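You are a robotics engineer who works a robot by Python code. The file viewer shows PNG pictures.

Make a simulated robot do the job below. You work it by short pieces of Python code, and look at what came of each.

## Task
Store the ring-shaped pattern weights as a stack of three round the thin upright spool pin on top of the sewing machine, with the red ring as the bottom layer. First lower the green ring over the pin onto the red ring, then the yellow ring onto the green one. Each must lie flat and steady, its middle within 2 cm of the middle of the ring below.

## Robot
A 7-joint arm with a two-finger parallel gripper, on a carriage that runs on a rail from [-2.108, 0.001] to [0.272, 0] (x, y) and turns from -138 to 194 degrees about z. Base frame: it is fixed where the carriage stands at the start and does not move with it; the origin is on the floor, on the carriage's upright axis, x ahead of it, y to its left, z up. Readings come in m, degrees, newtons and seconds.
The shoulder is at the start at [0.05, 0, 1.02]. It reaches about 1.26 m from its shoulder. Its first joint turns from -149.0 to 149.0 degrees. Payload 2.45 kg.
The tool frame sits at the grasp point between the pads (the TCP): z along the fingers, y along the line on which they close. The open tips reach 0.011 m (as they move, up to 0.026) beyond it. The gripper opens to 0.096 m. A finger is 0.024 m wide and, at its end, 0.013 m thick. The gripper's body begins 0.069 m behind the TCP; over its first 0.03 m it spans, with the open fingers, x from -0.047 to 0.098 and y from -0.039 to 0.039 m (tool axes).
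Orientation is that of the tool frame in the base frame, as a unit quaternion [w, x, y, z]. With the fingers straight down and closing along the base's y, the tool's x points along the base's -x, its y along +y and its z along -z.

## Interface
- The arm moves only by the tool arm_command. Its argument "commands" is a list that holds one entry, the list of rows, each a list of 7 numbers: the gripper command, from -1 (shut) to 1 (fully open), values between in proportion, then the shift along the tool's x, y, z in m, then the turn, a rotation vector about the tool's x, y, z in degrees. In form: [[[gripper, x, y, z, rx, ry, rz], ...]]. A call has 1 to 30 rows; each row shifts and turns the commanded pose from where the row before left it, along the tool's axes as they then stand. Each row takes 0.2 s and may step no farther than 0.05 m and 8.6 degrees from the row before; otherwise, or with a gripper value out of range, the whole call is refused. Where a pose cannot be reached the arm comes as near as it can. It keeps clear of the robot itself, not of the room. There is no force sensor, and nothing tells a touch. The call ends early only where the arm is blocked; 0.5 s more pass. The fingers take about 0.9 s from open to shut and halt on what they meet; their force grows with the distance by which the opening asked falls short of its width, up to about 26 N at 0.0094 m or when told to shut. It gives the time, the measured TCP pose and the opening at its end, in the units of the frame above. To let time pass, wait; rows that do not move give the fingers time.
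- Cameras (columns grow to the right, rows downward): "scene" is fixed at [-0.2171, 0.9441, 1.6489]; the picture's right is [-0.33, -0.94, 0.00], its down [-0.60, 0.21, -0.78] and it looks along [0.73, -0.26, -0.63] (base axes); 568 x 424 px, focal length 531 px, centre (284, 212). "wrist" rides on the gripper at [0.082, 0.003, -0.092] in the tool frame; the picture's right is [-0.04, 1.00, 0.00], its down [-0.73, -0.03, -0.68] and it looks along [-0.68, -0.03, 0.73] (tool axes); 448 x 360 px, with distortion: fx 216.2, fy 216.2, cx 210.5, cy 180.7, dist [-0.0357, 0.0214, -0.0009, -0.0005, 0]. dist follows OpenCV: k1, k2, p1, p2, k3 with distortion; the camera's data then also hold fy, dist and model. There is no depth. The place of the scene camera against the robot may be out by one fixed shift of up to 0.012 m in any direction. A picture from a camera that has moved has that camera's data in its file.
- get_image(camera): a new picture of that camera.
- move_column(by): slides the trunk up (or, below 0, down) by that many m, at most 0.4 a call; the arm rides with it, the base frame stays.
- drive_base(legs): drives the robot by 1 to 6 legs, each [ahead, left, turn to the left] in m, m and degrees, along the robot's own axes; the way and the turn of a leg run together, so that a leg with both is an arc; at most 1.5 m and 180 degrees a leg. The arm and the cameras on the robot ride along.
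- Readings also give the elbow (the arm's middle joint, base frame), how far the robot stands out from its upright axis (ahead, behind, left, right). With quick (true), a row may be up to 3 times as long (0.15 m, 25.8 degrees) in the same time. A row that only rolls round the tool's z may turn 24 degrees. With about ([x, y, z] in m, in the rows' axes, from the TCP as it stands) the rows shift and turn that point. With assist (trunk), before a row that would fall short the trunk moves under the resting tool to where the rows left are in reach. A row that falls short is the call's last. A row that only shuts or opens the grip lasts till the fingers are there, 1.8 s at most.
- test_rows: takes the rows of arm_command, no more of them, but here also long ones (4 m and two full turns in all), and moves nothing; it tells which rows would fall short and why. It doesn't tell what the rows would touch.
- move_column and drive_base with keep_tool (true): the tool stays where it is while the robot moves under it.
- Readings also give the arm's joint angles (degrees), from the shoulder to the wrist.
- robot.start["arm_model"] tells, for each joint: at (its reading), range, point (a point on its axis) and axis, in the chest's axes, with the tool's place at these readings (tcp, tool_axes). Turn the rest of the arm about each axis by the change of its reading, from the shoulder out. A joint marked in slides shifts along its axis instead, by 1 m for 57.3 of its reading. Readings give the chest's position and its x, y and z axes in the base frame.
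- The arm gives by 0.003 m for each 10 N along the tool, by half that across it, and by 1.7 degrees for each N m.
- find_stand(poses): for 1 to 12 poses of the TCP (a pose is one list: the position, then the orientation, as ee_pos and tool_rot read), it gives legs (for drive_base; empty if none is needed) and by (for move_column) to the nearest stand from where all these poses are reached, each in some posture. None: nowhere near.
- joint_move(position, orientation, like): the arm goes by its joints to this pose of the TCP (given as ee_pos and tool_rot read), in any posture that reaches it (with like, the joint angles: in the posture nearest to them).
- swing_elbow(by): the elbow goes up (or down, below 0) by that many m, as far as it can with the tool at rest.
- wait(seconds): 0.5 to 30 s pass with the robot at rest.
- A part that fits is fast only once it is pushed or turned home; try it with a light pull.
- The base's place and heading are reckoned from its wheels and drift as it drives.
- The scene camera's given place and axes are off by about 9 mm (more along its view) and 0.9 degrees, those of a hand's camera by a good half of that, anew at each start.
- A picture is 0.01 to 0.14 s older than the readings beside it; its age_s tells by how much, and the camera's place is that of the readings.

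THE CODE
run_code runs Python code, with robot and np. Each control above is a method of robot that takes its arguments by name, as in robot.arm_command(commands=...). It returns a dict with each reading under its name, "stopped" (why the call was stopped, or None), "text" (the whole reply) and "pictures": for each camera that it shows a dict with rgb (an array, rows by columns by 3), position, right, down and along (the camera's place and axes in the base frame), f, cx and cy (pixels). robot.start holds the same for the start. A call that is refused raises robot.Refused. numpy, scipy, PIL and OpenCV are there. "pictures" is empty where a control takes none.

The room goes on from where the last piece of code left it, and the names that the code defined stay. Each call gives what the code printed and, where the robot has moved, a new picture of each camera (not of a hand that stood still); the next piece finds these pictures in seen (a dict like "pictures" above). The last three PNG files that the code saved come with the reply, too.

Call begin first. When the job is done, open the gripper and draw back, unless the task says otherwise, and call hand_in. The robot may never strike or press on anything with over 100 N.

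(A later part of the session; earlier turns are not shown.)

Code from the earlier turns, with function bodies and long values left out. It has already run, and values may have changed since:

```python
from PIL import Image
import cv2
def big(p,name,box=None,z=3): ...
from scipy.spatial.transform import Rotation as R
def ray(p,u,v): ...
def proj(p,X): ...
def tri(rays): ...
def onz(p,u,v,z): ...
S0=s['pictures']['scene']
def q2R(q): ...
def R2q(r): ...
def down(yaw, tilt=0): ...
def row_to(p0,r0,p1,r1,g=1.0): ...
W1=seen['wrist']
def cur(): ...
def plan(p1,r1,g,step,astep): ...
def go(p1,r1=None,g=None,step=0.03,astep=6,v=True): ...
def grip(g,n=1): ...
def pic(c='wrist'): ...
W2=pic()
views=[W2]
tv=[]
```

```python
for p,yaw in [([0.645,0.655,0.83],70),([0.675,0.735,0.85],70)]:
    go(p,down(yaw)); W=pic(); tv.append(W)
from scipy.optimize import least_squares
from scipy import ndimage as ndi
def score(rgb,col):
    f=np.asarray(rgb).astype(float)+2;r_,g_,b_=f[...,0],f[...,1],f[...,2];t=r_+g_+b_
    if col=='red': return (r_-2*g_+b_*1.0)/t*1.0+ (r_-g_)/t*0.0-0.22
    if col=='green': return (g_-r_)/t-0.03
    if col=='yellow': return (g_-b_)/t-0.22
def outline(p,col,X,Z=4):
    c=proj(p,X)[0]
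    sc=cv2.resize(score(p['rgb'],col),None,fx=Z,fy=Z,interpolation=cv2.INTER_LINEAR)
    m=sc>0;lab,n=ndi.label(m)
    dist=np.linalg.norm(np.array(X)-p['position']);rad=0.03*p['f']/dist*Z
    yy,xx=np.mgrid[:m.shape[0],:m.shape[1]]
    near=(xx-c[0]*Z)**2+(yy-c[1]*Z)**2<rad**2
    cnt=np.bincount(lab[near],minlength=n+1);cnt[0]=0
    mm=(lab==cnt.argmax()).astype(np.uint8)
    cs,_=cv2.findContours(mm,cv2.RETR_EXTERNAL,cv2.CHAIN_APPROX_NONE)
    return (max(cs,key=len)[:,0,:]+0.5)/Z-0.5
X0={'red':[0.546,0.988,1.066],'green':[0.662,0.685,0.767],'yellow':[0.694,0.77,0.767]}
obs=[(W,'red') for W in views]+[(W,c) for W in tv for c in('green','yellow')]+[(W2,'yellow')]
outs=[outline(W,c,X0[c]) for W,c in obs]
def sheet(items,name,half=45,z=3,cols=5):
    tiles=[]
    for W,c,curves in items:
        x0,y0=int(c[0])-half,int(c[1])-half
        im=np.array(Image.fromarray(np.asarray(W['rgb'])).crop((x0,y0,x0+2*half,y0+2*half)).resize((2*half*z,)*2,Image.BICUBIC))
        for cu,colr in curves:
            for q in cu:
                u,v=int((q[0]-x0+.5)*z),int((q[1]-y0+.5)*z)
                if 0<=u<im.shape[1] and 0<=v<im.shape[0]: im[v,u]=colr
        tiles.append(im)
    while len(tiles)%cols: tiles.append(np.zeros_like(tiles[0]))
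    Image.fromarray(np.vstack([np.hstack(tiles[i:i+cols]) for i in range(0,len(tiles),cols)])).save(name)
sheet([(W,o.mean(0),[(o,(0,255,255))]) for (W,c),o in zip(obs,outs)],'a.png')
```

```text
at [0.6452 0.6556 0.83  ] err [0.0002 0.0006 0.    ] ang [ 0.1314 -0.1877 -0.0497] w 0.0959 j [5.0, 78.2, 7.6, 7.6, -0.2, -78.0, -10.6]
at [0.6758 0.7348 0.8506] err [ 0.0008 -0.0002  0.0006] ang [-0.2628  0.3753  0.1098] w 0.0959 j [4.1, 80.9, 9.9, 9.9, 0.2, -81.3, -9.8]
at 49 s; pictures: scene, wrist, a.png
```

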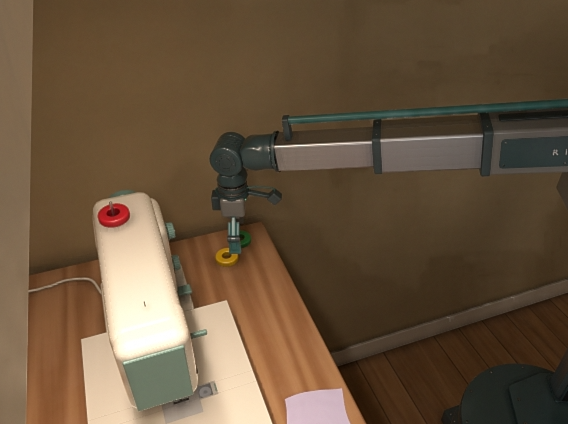

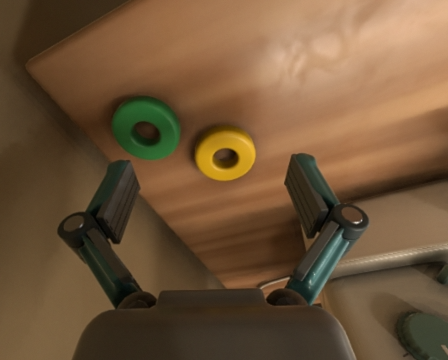

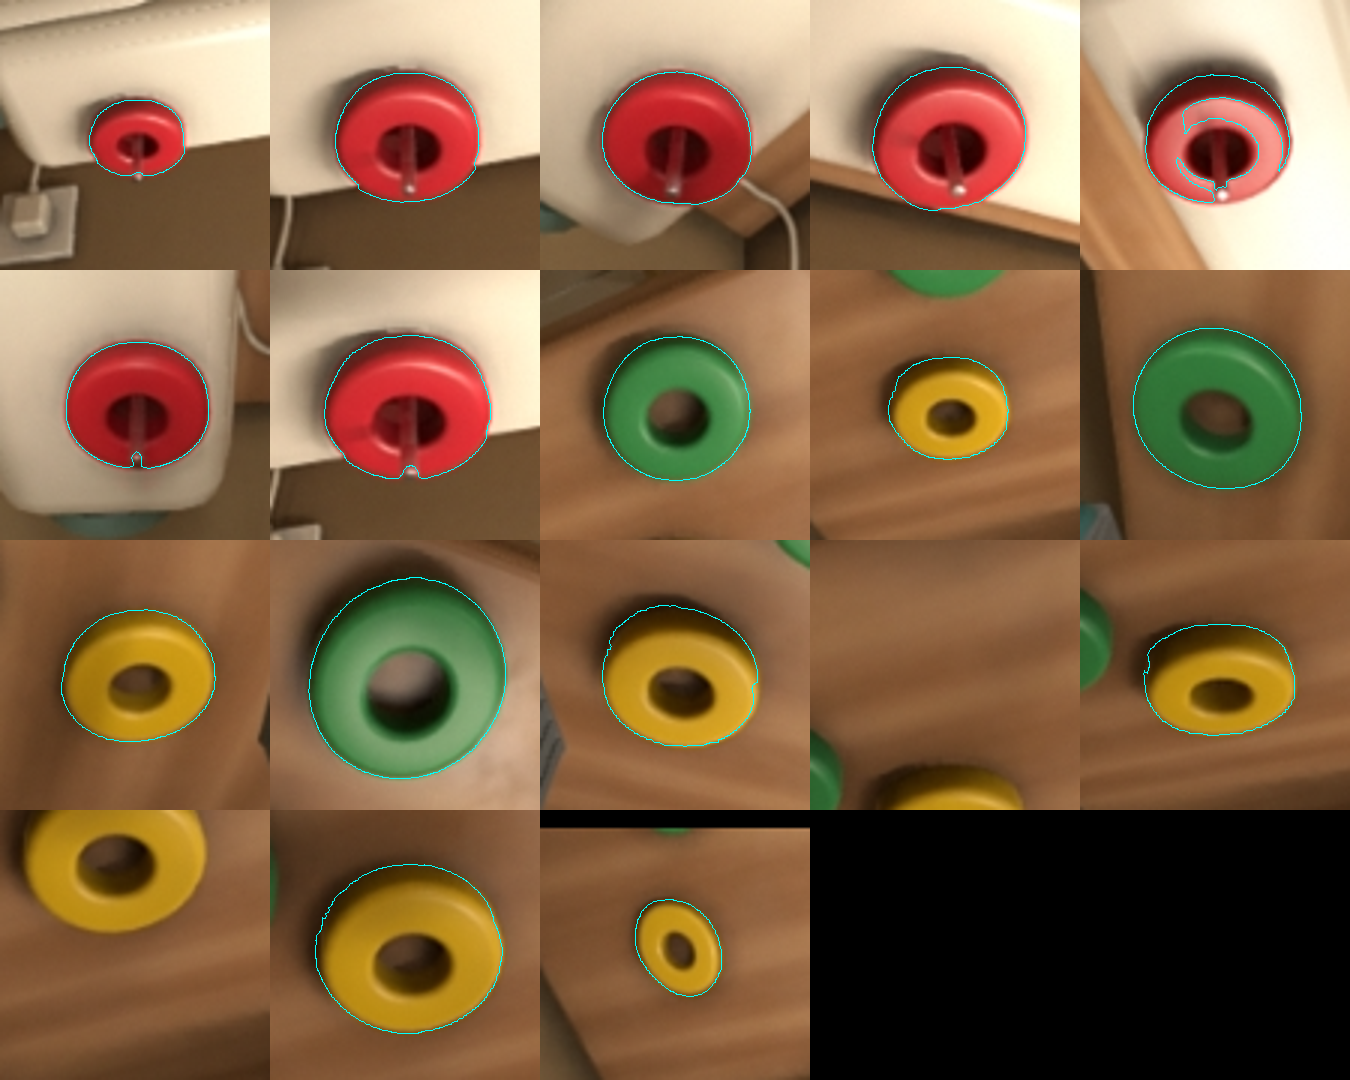

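```python
big(tv[3],'a.png',None,2)
Wn=pic();big(Wn,'b.png',None,2)
Sn=pic('scene');big(Sn,'c.png',(190,200,310,290),8)
for W in (tv[3],tv[4],Wn):
    sc=score(W['rgb'],'green')>0.05
    sc[150:,:140]=0
    lab,n=ndi.label(sc)
    for i in range(1,n+1):
        if (lab==i).sum()>500:
            yy,xx=np.nonzero(ndi.binary_fill_holes(lab==i));print(xx.mean(),yy.mean(),len(xx),onz(W,xx.mean(),yy.mean(),0.767))
    print()
```

```text
162.69738480697384 212.98443337484434 1606 [0.7385 0.7379 0.767 ]
320.12406015037595 267.61578947368423 1330 [0.5805 0.9501 0.767 ]

146.46248842235258 127.44952145723988 3239 [0.7353 0.7269 0.767 ]
319.17958860759495 269.7887658227848 1264 [0.6068 1.0881 0.767 ]

146.4088244369022 127.42240049367479 3241 [0.7353 0.7268 0.767 ]
319.08653846153845 269.90304487179486 1248 [0.6069 1.0885 0.767 ]
at 49 s; pictures: a.png, b.png, c.png
```

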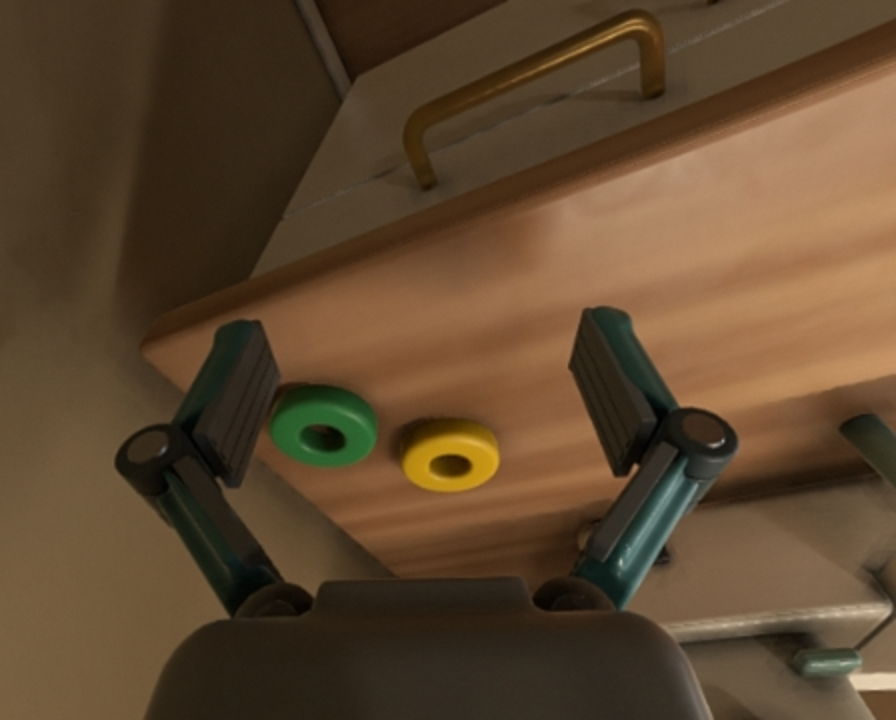

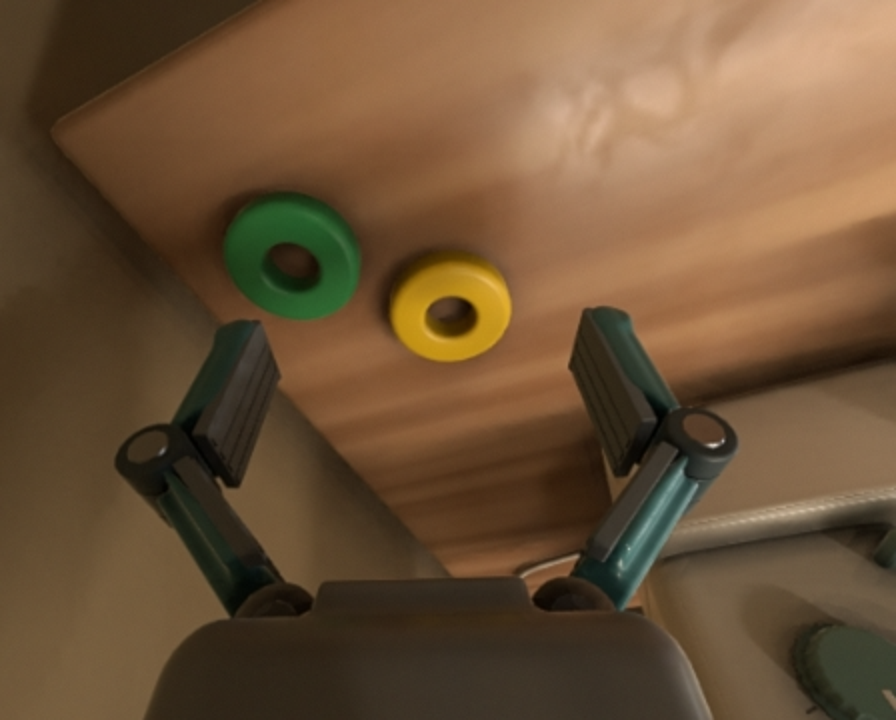

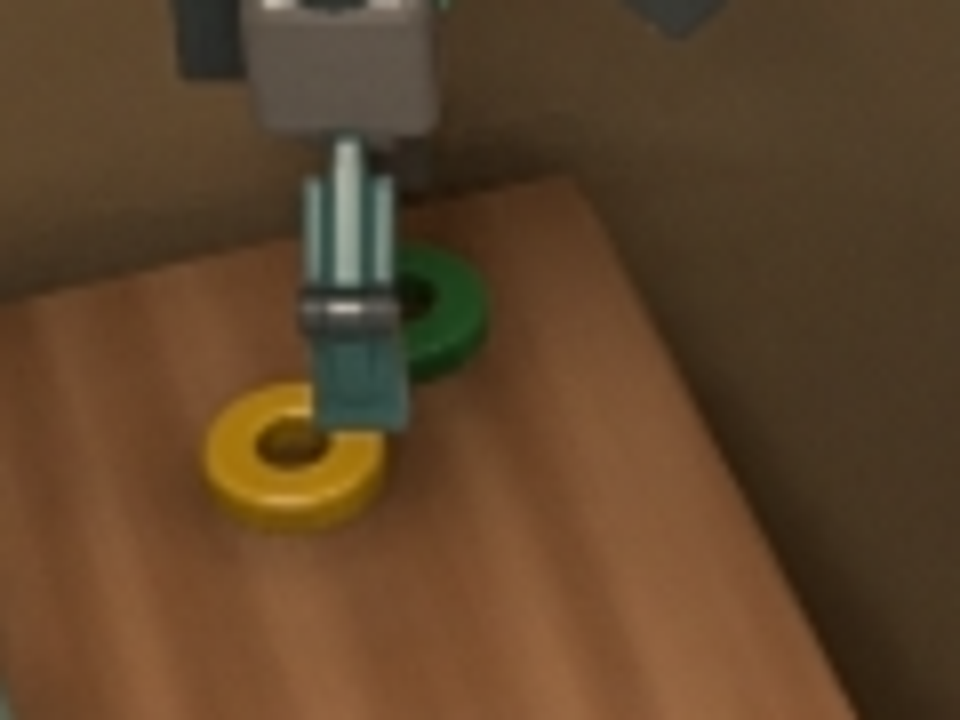

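```python
X0['green2']=[0.736,0.73,0.767]
obs=[(W,'red') for i,W in enumerate(views) if i!=4]+[(W,'green') for W in tv[:3]]+[(W,'green2') for W in tv[3:]]+[(W,'yellow') for W in tv]+[(W2,'yellow')]
outs=[outline(W,c.rstrip('2'),X0[c]) for W,c in obs]
ang=np.linspace(0,2*np.pi,24,endpoint=False);DIR=np.stack([np.cos(ang),np.sin(ang)],1)
def ringpts(C,Ro,T,e,Rm=None):
    th=np.linspace(0,2*np.pi,72,endpoint=False);P=[]
    for sg in(-1,1):
        for a in np.linspace(0,np.pi/2,5):
            rr=Ro-e+e*np.cos(a);zz=sg*(T/2-e+e*np.sin(a))
            P.append(np.stack([rr*np.cos(th),rr*np.sin(th),zz+0*th],1))
    P=np.vstack(P)
    if Rm is not None: P=Rm.apply(P)
    return P+np.array(C)
def corr(p,cal):
    A=np.stack([p['right'],p['down'],p['along']],1)
    q=dict(p);q['position']=np.array(p['position'])+A@cal[:3]
    B=A@R.from_rotvec(cal[3:6]).as_matrix();q['right'],q['down'],q['along']=B.T
    return q
names=['red','green','green2','yellow']
sup=[(o@DIR.T).max(0) for o in outs]
# pin-top pixels
pinpx=[(views[0],207.6,217),(views[1],148+458/7-.5,111+489/7-.5),(views[2],132+399/7-.5,103+503/7-.5),(views[3],168+499/7-.5,93+505/7-.5),(views[4],151+506/7-.5,98+560/7-.5),(views[5],157+354/7-.5,107+521/7-.5),(views[6],149+461/7-.5,120+519/7-.5)]
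def unpack(x):
    return x[:6],{n:x[6+3*i:9+3*i] for i,n in enumerate(names)},{'red':x[18],'green':x[19],'green2':x[19],'yellow':x[20]},x[21],x[22],x[23:26]
def res(x):
    cal,C,Ro,T,e,pin=unpack(x);out=[]
    for (W,c),sp in zip(obs,sup):
        uv=proj(corr(W,cal),ringpts(C[c],Ro[c],T,e));out.append((uv@DIR.T).max(0)-sp)
    for W,u,v in pinpx: out.append(2*(proj(corr(W,cal),pin)[0]-[u,v]))
    out.append(cal[:3]/0.004*1.0);out.append(cal[3:]/np.radians(0.4)*1.0);out.append([(e-0.004)/0.001])
    out.append([(C['green'][2]-C['yellow'][2])/0.0003,(C['green2'][2]-C['yellow'][2])/0.0003])
    return np.concatenate(out)
x0=np.concatenate([np.zeros(6)]+[X0[n] for n in names]+[[.027,.027,.027,.014,.004],[0.546,0.988,1.097]])
sol=least_squares(res,x0,x_scale=0.001,loss='soft_l1',f_scale=0.7)
CAL,C,Ro,T,E,PIN=unpack(sol.x)
print(CAL[:3],np.degrees(CAL[3:]),C,Ro,T,E,PIN,np.std(sol.fun),sep='\n')
print([round(float(np.sqrt(np.mean(sol.fun[24*i:24*i+24]**2))),2) for i in range(len(obs))])
print(sol.fun[24*len(obs):24*len(obs)+14]/2)
```

```text
[-0.0015 -0.0094 -0.0047]
[-0.658   0.5005  0.5042]
{'red': array([0.5436, 0.981 , 1.0709]), 'green': array([0.6425, 0.6789, 0.781 ]), 'green2': array([0.7244, 0.7155, 0.7808]), 'yellow': array([0.6746, 0.7635, 0.7809])}
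{'red': np.float64(0.02659338522706747), 'green': np.float64(0.026759548631961623), 'green2': np.float64(0.026759548631961623), 'yellow': np.float64(0.027717259148935913)}
0.015280196815225446
0.00406409883358588
[0.5435 0.9802 1.0978]
0.4973405925932544
[0.47, 0.52, 0.55, 0.62, 0.58, 0.41, 0.34, 0.21, 0.3, 0.33, 0.3, 0.45, 0.36, 0.6, 0.42, 0.43, 0.37]
[ 0.1912 -0.7177 -0.4663  0.7452 -0.3655 -0.962   0.4773  0.6675 -0.3418
  0.1819  0.1553  0.0503 -0.219  -0.3662]
at 49 s; pictures: none, as the robot has not moved
```

```python
p,q=cur()
tips=np.array([[x,y,0.011] for y in(-0.048,0.048) for x in(-0.012,0.012)])
print(proj(Wn,p+q.apply(tips)));print(proj(corr(Wn,CAL),p+q.apply(tips)))
print(q.inv().apply(Wn['position']-p),q.inv().apply(corr(Wn,CAL)['position']-p))
im=Image.fromarray(np.asarray(tv[2]['rgb']))
a=im.crop((80,145,160,255)).resize((640,880),Image.BICUBIC);b=im.crop((270,145,350,255)).resize((640,880),Image.BICUBIC)
Image.fromarray(np.clip(np.hstack([np.array(a),np.array(b)])*1.6,0,255).astype(np.uint8)).save('a.png')
```

```text
[[138.3491 179.8668]
 [127.4532 149.2241]
 [286.7895 175.7545]
 [295.2906 144.0009]]
[[141.0632 191.9628]
 [130.6937 164.1848]
 [284.5037 186.8936]
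 [292.5244 158.1432]]
[ 0.0811  0.0025 -0.0925] [ 0.0913  0.0013 -0.0896]
at 49 s; pictures: a.png
```

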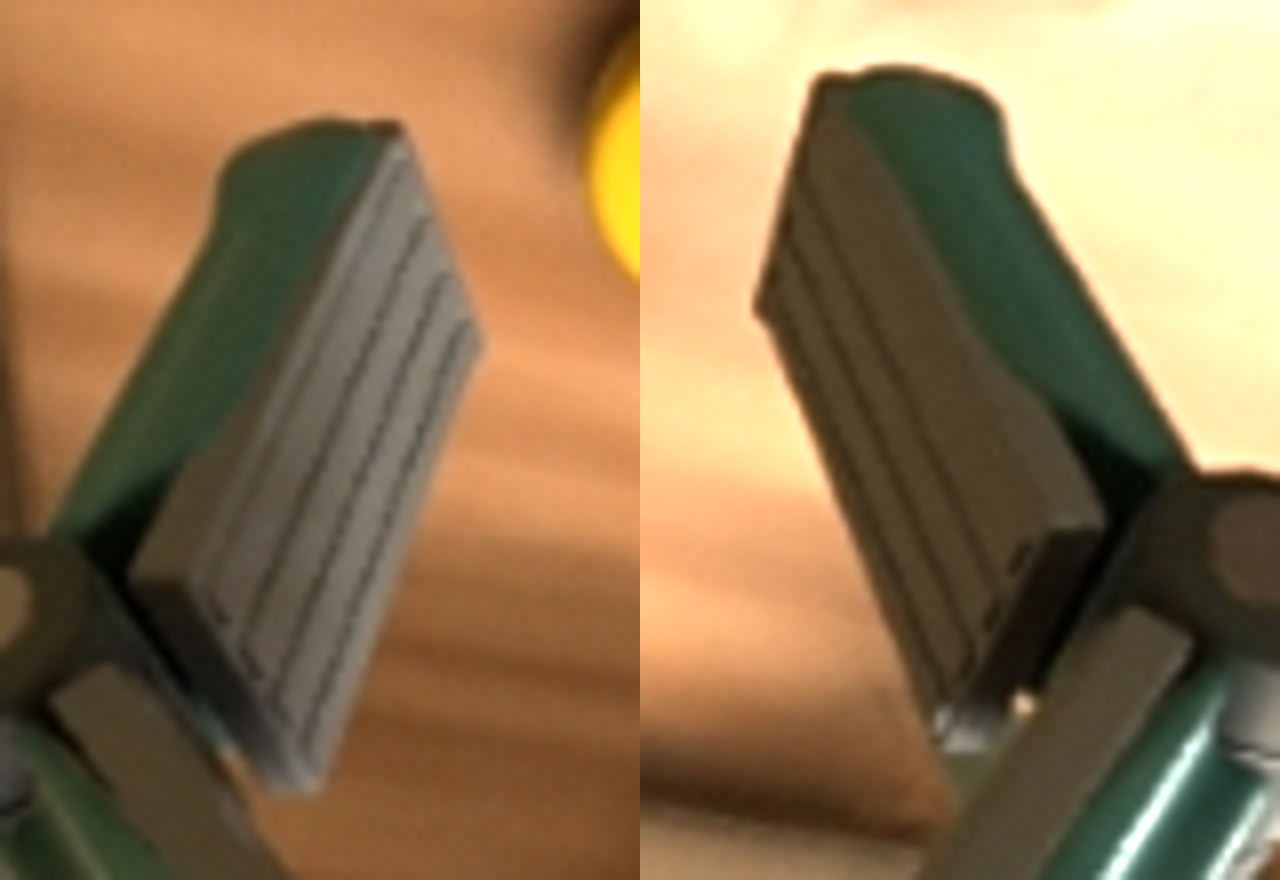

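```python
tv2=[]
for p,rr in [([0.68,0.72,0.87],down(50,-20)),([0.70,0.74,0.87],down(50,15)),([0.68,0.71,0.85],down(20))]:
    go(p,rr); W=pic(); tv2.append(W)
obs+= [(W,c) for W in tv2 for c in('green2','yellow')]
outs=[outline(W,c.rstrip('2'),X0[c]) for W,c in obs]
sup=[(o@DIR.T).max(0) for o in outs]
tippx=np.array([[140,187.6],[129.9,160.1],[283.8,183],[291.8,154]])
# nominal camera in tool frame
p,q=cur();Wl=tv2[-1]
CT=dict(Wl);CT['position']=q.inv().apply(Wl['position']-p)
for k in('right','down','along'): CT[k]=q.inv().apply(Wl[k])
print({k:CT[k] for k in('position','right','down','along')})
def res2(x):
    hw=x[26];tips=np.array([[xx,y,0.011] for y in(-0.048,0.048) for xx in(-hw,hw)])
    return np.concatenate([res(x[:26]),2*(proj(corr(CT,x[:6]),tips)-tippx).ravel()])
sol=least_squares(res2,np.r_[sol.x[:26],0.011],x_scale=0.001,loss='soft_l1',f_scale=0.7)
CAL,C,Ro,T,E,PIN=unpack(sol.x)
print(CAL[:3],np.degrees(CAL[3:]),C,Ro,T,E,PIN,sol.x[26],np.std(sol.fun),sep='\n')
print([round(float(np.sqrt(np.mean(sol.fun[24*i:24*i+24]**2))),2) for i in range(len(obs))])
print(sol.fun[-8:]/2, corr(CT,CAL)['position'])
sheet([(W,o.mean(0),[(o,(0,255,255))]) for (W,c),o in list(zip(obs,outs))[-6:]],'a.png',cols=3)
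```

```text
at [0.6808 0.7191 0.8699] err [ 0.0008 -0.0009 -0.0001] ang [ 0.0401 -0.1968  0.1419] w 0.0959 j [3.9, 80.2, 7.4, 7.4, -4.2, -60.4, 11.9]
at [0.6988 0.7394 0.8711] err [-0.0012 -0.0006  0.0011] ang [ 0.2205  0.0589 -0.1025] w 0.0959 j [5.8, 82.4, 11.8, 11.8, 2.0, -97.4, 8.4]
at [0.6798 0.7112 0.8482] err [-0.0002  0.0012 -0.0018] ang [0.0929 0.1327 0.077 ] w 0.0959 j [5.2, 80.5, 9.4, 9.4, 0.2, -80.7, 39.1]
{'position': array([ 0.081 ,  0.0021, -0.0925]), 'right': array([-0.0391,  0.9993, -0.0005]), 'down': array([-0.7341, -0.0291, -0.6785]), 'along': array([-0.678 , -0.0261,  0.7346])}
[-0.0011 -0.0065 -0.0063]
[-0.5072  0.5006  0.351 ]
{'red': array([0.5434, 0.9812, 1.0741]), 'green': array([0.6425, 0.6792, 0.7845]), 'green2': array([0.7236, 0.7158, 0.7844]), 'yellow': array([0.6739, 0.7634, 0.7844])}
{'red': np.float64(0.026513491470033207), 'green': np.float64(0.026650764465399247), 'green2': np.float64(0.026650764465399247), 'yellow': np.float64(0.02748544641060293)}
0.015188987356646255
0.004086210656493756
[0.5433 0.9805 1.1011]
0.0119344752763069
0.6525882146032583
[0.3, 0.55, 0.69, 0.66, 0.39, 0.42, 0.43, 0.41, 0.31, 0.36, 0.6, 0.47, 0.49, 0.62, 0.44, 0.54, 0.49, 0.74, 0.9, 0.55, 0.61, 1.02, 0.88]
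[ 1.8458  0.3609  1.8938 -0.0253  0.1447  0.0334 -0.0875  0.1896] [ 0.0901  0.0013 -0.0927]
at 53 s; pictures: scene, wrist, a.png
```

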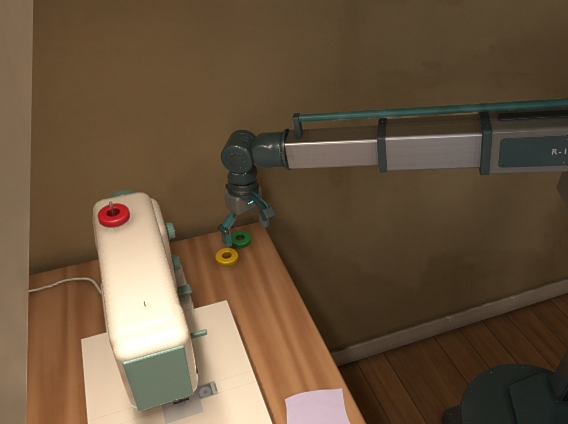

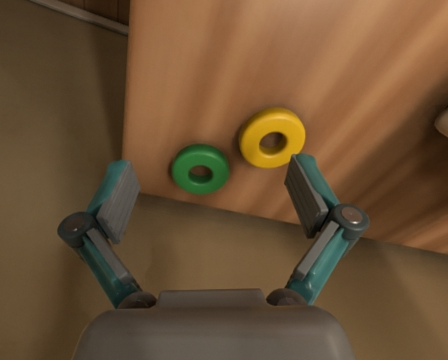

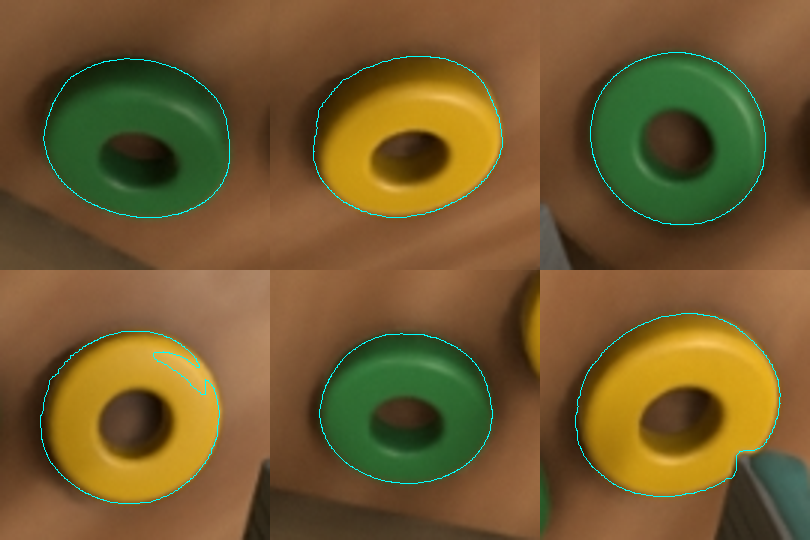

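```python
print('wall',onz(S0,400,351,0),onz(S0,460,328,0),onz(corr(W1,CAL),100,110,0),onz(corr(W1,CAL),220,102,0))
print('table corner',onz(corr(Wn,CAL),26,64,0.777))
for n in('green2','yellow','red'): print(n,proj(S0,C[n]))
go([0.69,0.725,0.86],down(-25))
def gw(w): return 2*w/0.096-1
F={}
for w in(0.075,0.053):
    grip(gw(w));F[w]=pic()
ims=[np.array(Image.fromarray(np.asarray(F[w]['rgb'])).crop((120,120,310,215)).resize((1330,665),Image.BICUBIC)) for w in F]
Image.fromarray(np.clip(np.vstack(ims)*1.4,0,255).astype(np.uint8)).save('a.png')
```

```text
wall [0.7776 0.1389 0.    ] [ 0.7957 -0.133   0.    ] [ 0.8088 -0.1532  0.    ] [0.7931 0.586  0.    ]
table corner [0.7768 0.6422 0.777 ]
green2 [[244.9689 237.3332]]
yellow [[231.2912 255.1831]]
red [[117.0843 211.9191]]
at [0.69   0.7245 0.8603] err [ 0.     -0.0005  0.0003] ang [-0.3358  0.0744 -0.0419] w 0.0959 j [5.3, 81.5, 9.7, 9.7, 0.2, -81.2, 84.0]
width 0.0748 [0.69, 0.7245, 0.8603] None
width 0.0534 [0.69, 0.7245, 0.8603] None
at 57 s; pictures: scene, wrist, a.png
```

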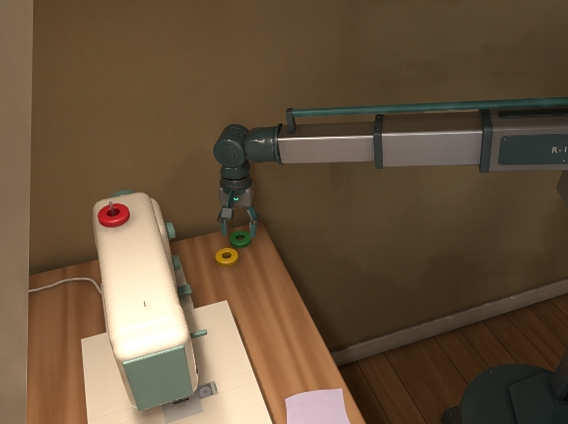

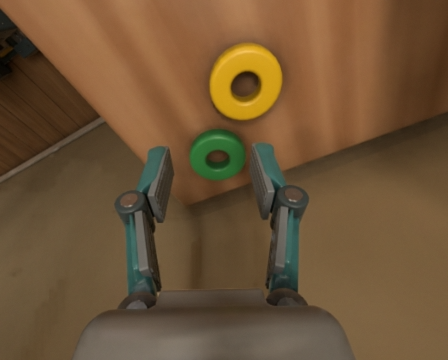

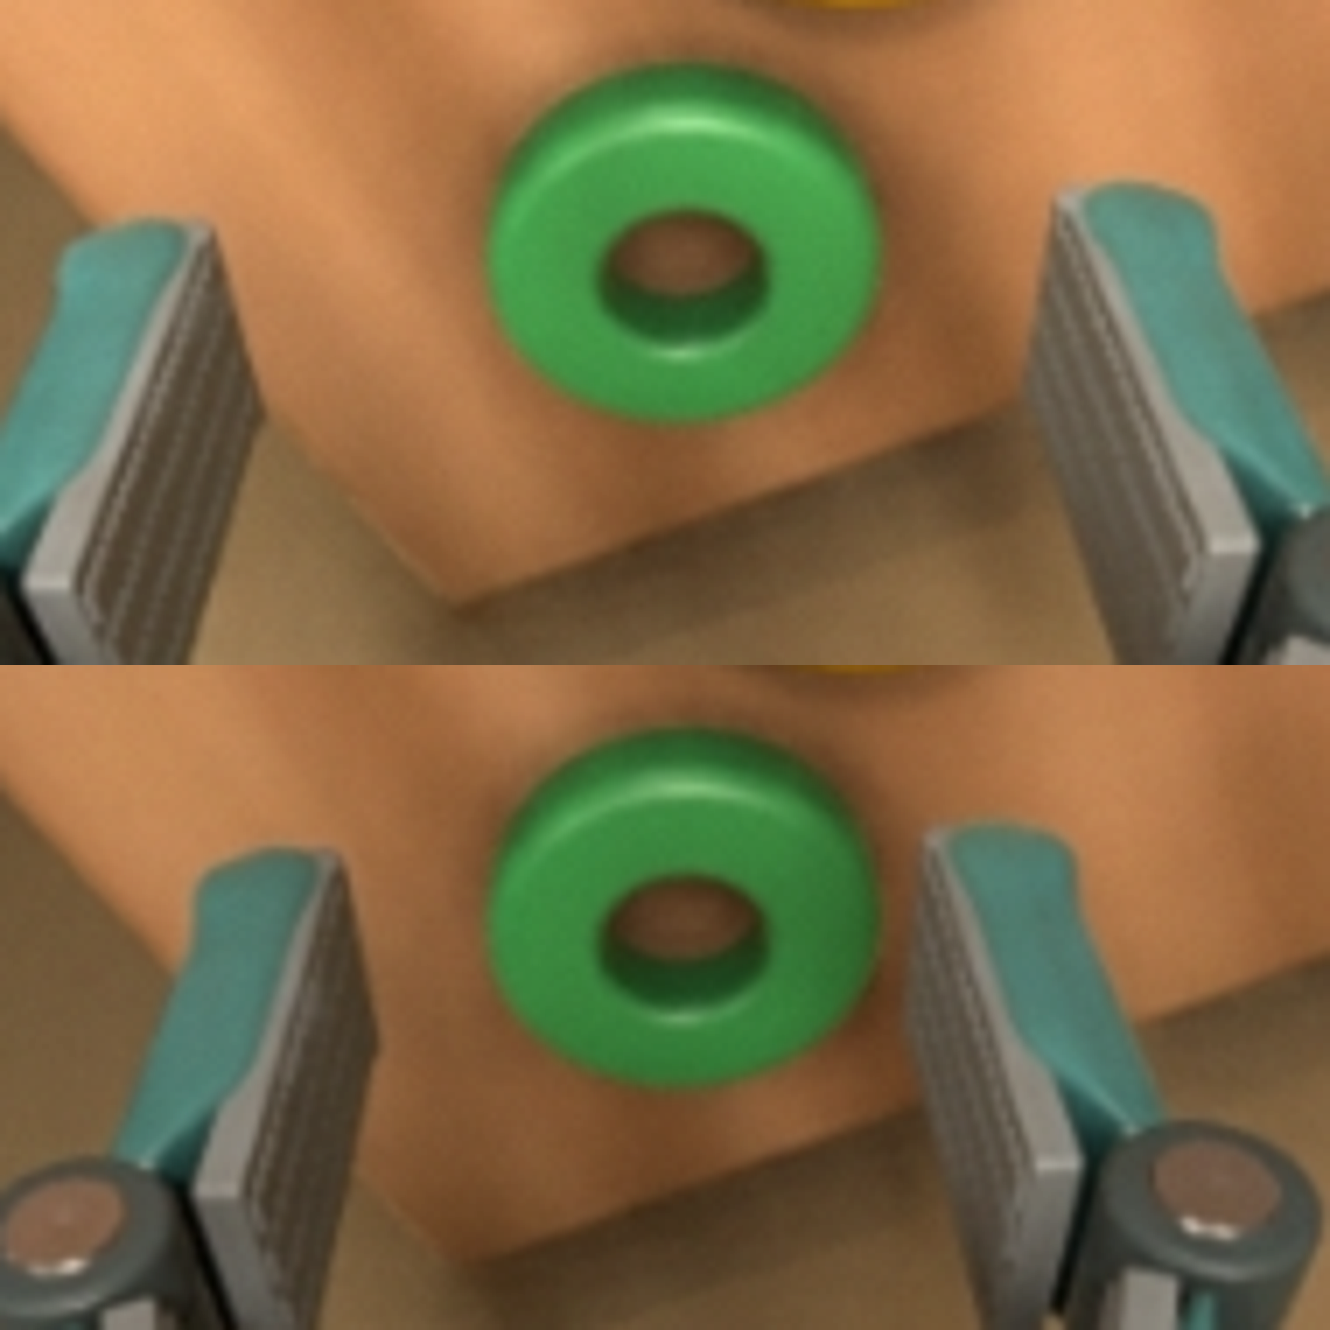

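```python
CTc=corr(CT,CAL)
def onx(p,u,v,x):
    o,d=ray(p,u,v);return o+d*(x-o[0])/d[0]
for uv in [(129.9,160.1),(291.8,154),(149.8,152.1),(270.6,146.9),(167.8,146.6),(251.6,143.1)]: print(onx(CTc,*uv,0.012))
def fitring(W,col,X,fixz=True,Rr=None):
    o=outline(corr(W,CAL),col,X);sp=(o@DIR.T).max(0);Wc=corr(W,CAL)
    def f(x):
        c=[x[0],x[1],X[2] if fixz else x[2]]
        return (proj(Wc,ringpts(c,Rr or Ro[col],T,E))@DIR.T).max(0)-sp
    so=least_squares(f,np.array(X,float),x_scale=0.001,loss='soft_l1',f_scale=0.5)
    return so.x,round(float(np.std(so.fun)),2)
grip(gw(0.078))
go([0.7236,0.7158,0.85],down(-15),step=0.015)
W=pic();print(fitring(W,'green',C['green2']),fitring(W,'green',C['green2'],False))
big(pic('scene'),'a.png',(180,110,320,290),6)
```

```text
[ 0.012  -0.0491  0.0109]
[0.012  0.0481 0.0111]
[ 0.012  -0.0385  0.0184]
[0.012  0.0371 0.0192]
[ 0.012  -0.0278  0.0237]
[0.012  0.026  0.0241]
width 0.078 [0.6901, 0.7245, 0.8603] None
at [0.7241 0.7171 0.8505] err [0.0005 0.0013 0.0005] ang [0.0299 0.2273 0.0605] w 0.078 j [7.7, 81.0, 10.1, 10.1, 0.2, -81.1, 71.8]
(array([0.7243, 0.718 , 0.7844]), 0.14) (array([0.7245, 0.718 , 0.7839]), 0.14)
at 59 s; pictures: scene, wrist, a.png
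```

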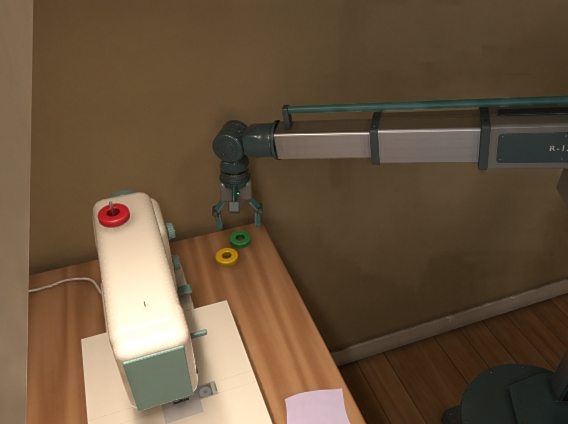

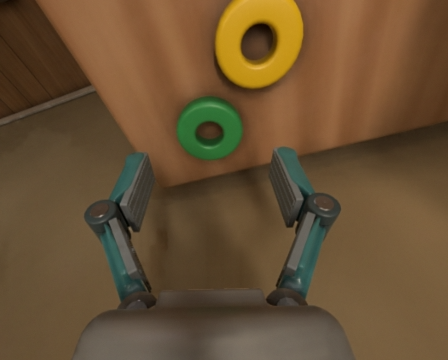

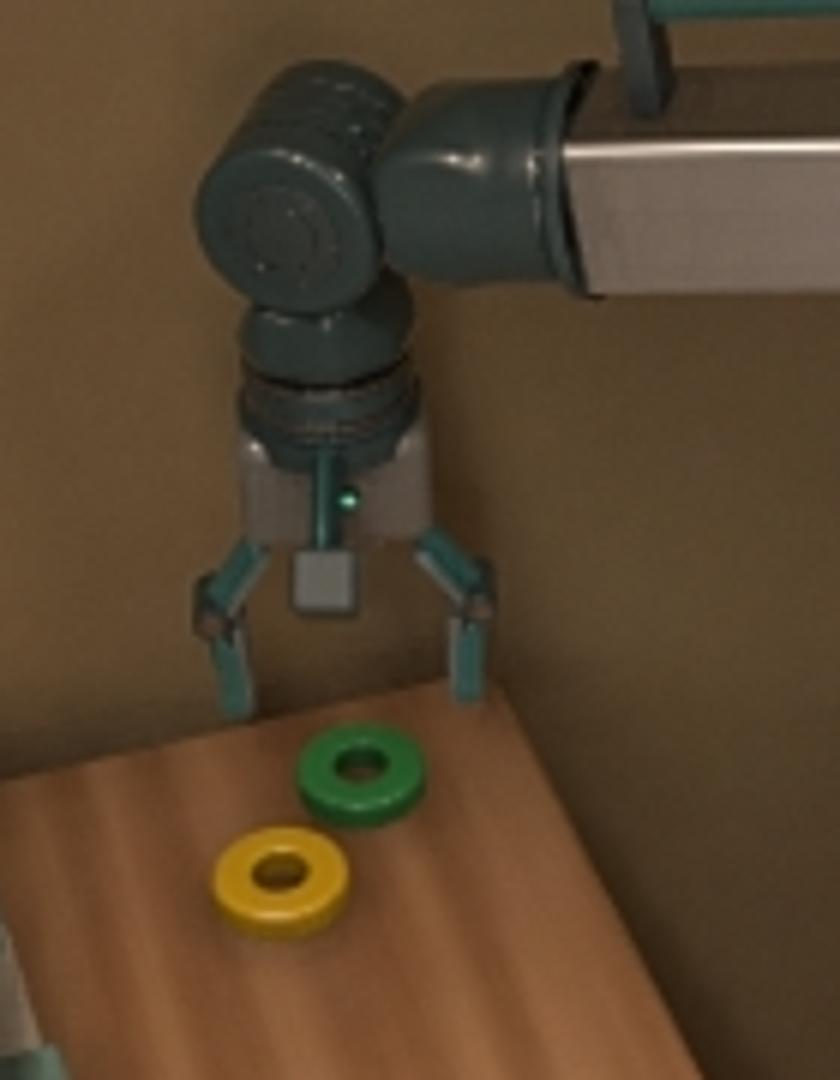

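```python
G=np.array([0.7242,0.7175,0.7844])
go([G[0],G[1],0.82],down(-15),step=0.01)
W=pic();a,_=fitring(W,'green',G);print(a,_,fitring(W,'green',G,False))
if np.linalg.norm(a[:2]-G[:2])<0.005:
    go([a[0],a[1],0.8038],down(-15),step=0.005)
    W=pic();print(fitring(W,'green',G),fitring(W,'green',G,False))
big(W,'a.png',(110,90,330,260),5)
big(pic('scene'),'b.png',(200,200,290,280),10)
```

```text
at [0.7242 0.7156 0.8197] err [ 0.     -0.0019 -0.0003] ang [ 0.0837 -0.2421 -0.2952] w 0.078 j [7.5, 78.8, 10.3, 10.3, -0.4, -78.8, 71.5]
[0.7235 0.7164 0.7844] 0.13 (array([0.723 , 0.7165, 0.7852]), 0.12)
at [0.7228 0.7169 0.8038] err [-0.0007  0.0005  0.    ] ang [0.1436 0.2123 0.1741] w 0.078 j [7.6, 77.7, 10.4, 10.4, 0.1, -77.9, 71.8]
(array([0.7231, 0.7153, 0.7844]), 0.19) (array([0.723 , 0.7153, 0.7847]), 0.19)
at 61 s; pictures: scene, wrist, a.png, b.png
```

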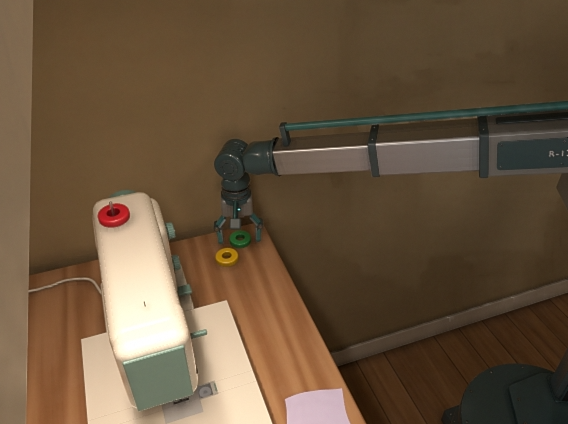

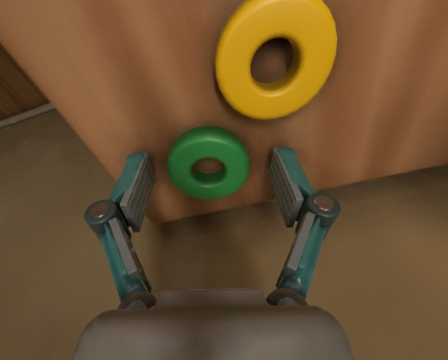

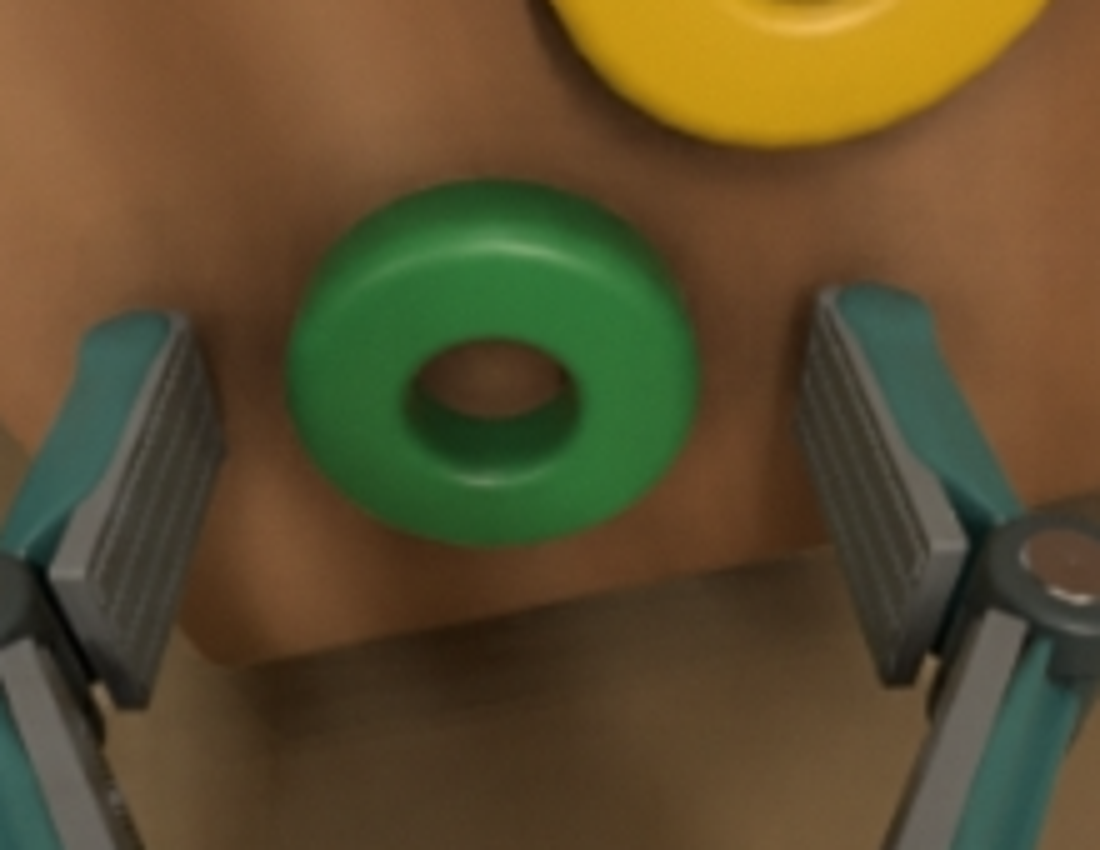

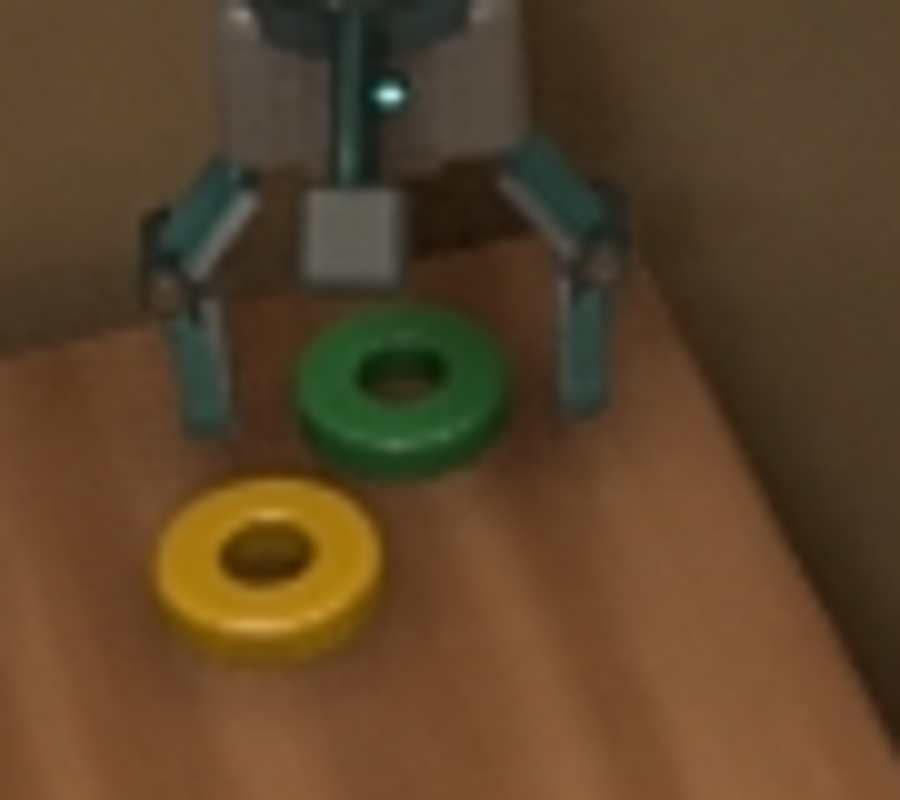

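```python
grip(gw(0.060));grip(gw(0.050));grip(gw(0.040),2)
Wg0=pic();pg0,qg0=cur()
go([pg0[0]-0.002,pg0[1],pg0[2]+0.04],down(-15),step=0.008)
Wg1=pic()
ims=[np.array(Image.fromarray(np.asarray(W['rgb'])).crop((130,110,290,220)).resize((960,660),Image.BICUBIC)) for W in (Wg0,Wg1)]
Image.fromarray(np.vstack(ims)).save('a.png')
big(pic('scene'),'b.png',(200,190,290,280),10)
```

```text
width 0.0601 [0.7215, 0.7171, 0.8025] None
width 0.0561 [0.7214, 0.717, 0.8026] None
width 0.0561 [0.7214, 0.7169, 0.8026] None
at [0.7207 0.7184 0.8445] err [0.0013 0.0015 0.0019] ang [0.015  0.1136 0.1741] w 0.0561 j [7.5, 80.5, 10.1, 10.1, 0.1, -80.6, 72.0]
at 65 s; pictures: scene, wrist, a.png, b.png
```

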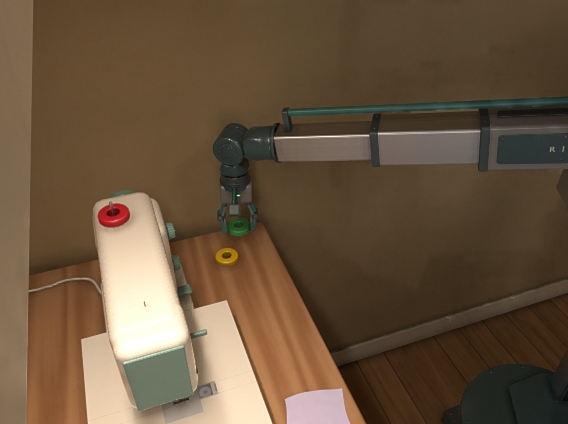

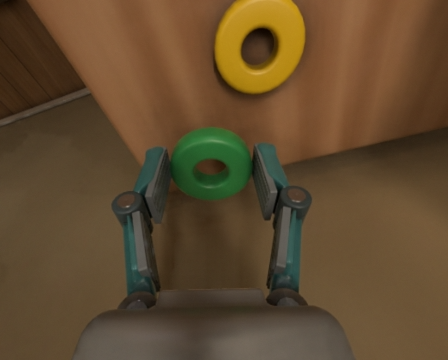

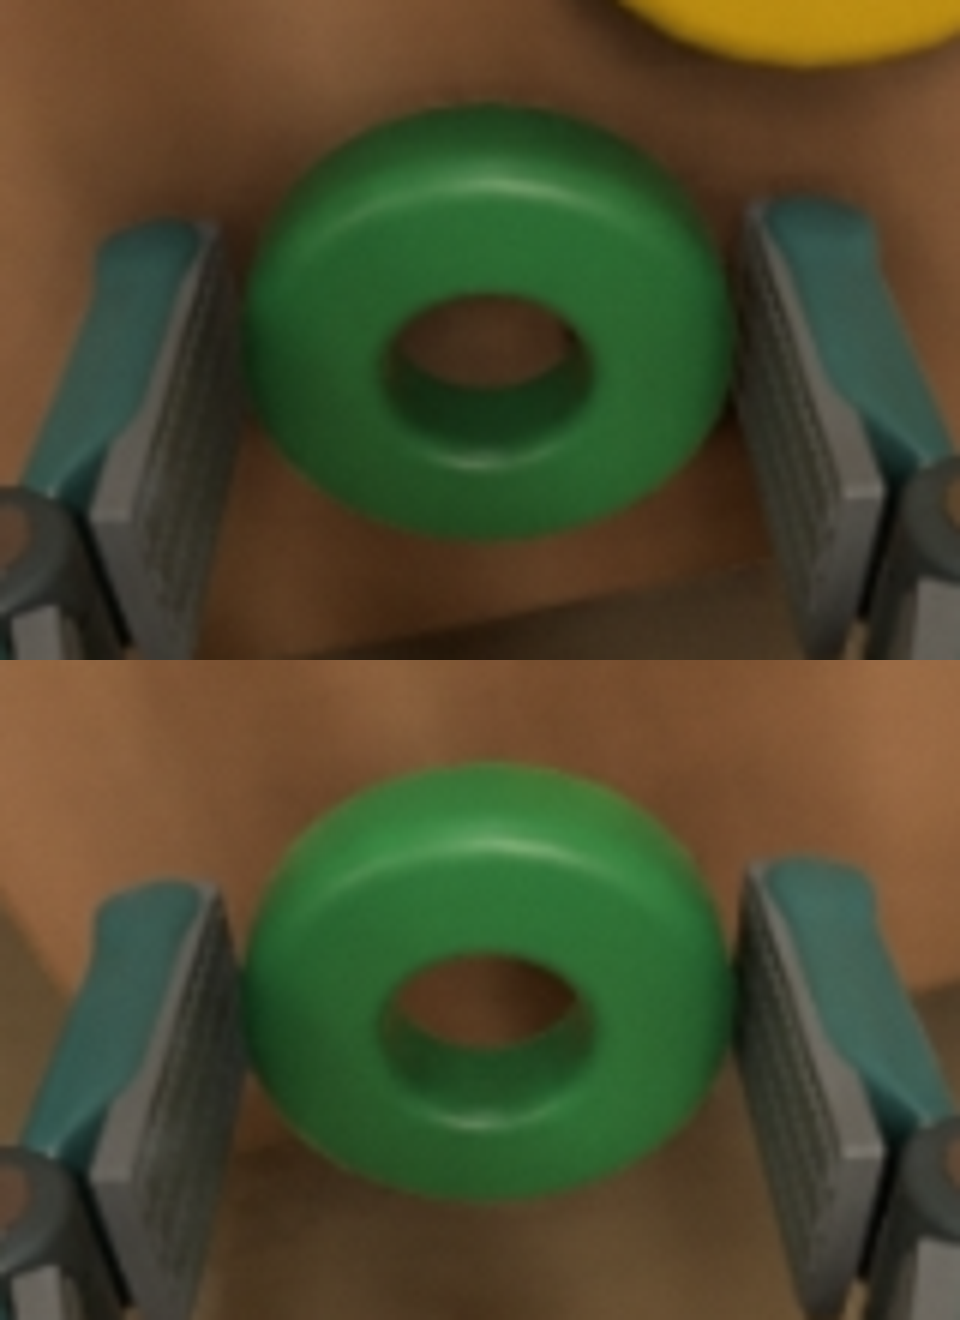

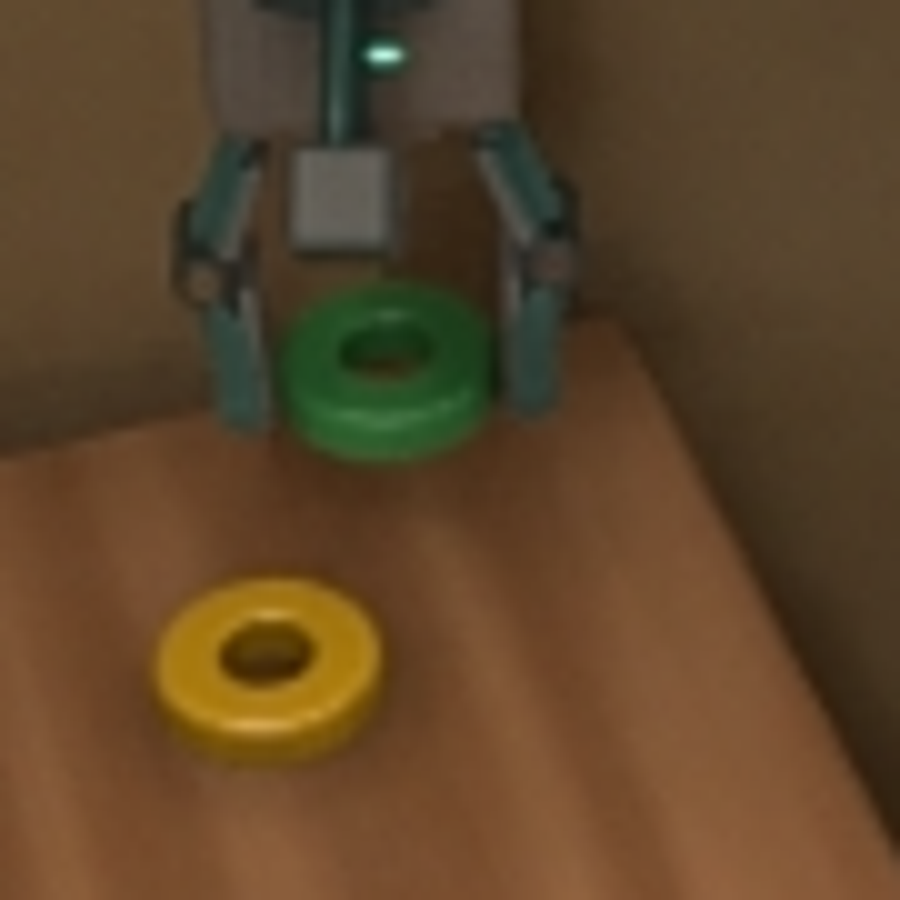

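```python
def inhand(W,col):
    Wt=dict(CT);Wt['rgb']=W['rgb']
    Wc=corr(Wt,CAL);X=[0,0,0.0185]
    o=outline(Wc,col,X);sp=(o@DIR.T).max(0)
    def f(x): return (proj(Wc,ringpts(x[:3],Ro[col],T,E,R.from_rotvec([0,x[3],0])))@DIR.T).max(0)-sp
    so=least_squares(f,np.r_[X,0.],x_scale=[.001,.001,.001,.02],loss='soft_l1',f_scale=0.5)
    return so.x[:3],round(float(np.degrees(so.x[3])),1),round(float(np.std(so.fun)),2)
print(inhand(Wg0,'green'),inhand(Wg1,'green'))
go([0.66,0.70,0.95],down(-10),step=0.02)
go([0.60,0.72,1.18],down(0),step=0.025)
go([0.5434,0.981,1.175],down(0),step=0.02)
W=pic();print(inhand(W,'green'))
big(W,'a.png',(110,50,310,220),5)
big(pic('scene'),'b.png',(60,130,170,250),8)
```

```text
(array([-0.0005, -0.0007,  0.0169]), 1.5, 0.3) (array([0.0034, 0.0001, 0.0115]), 6.4, 1.04)
at [0.6599 0.6992 0.9485] err [-0.0001 -0.0008 -0.0015] ang [-0.1541 -0.4468 -0.13  ] w 0.0561 j [4.3, 87.8, 8.4, 8.4, -0.4, -87.5, 70.0]
at [0.6011 0.7202 1.1817] err [0.0011 0.0002 0.0017] ang [-0.1146  0.3438 -0.2292] w 0.0561 j [-0.3, 105.3, 8.9, 8.9, 0.5, -105.3, 64.6]
at [0.5454 0.9798 1.1744] err [ 0.002  -0.0012 -0.0006] ang [ 0.1146  0.     -0.1146] w 0.0561 j [-10.1, 101.4, 15.2, 15.2, -0.1, -101.5, 74.3]
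(array([ 0.0015, -0.0006,  0.0142]), 3.9, 0.48)
at 73 s; pictures: scene, wrist, a.png, b.png
```

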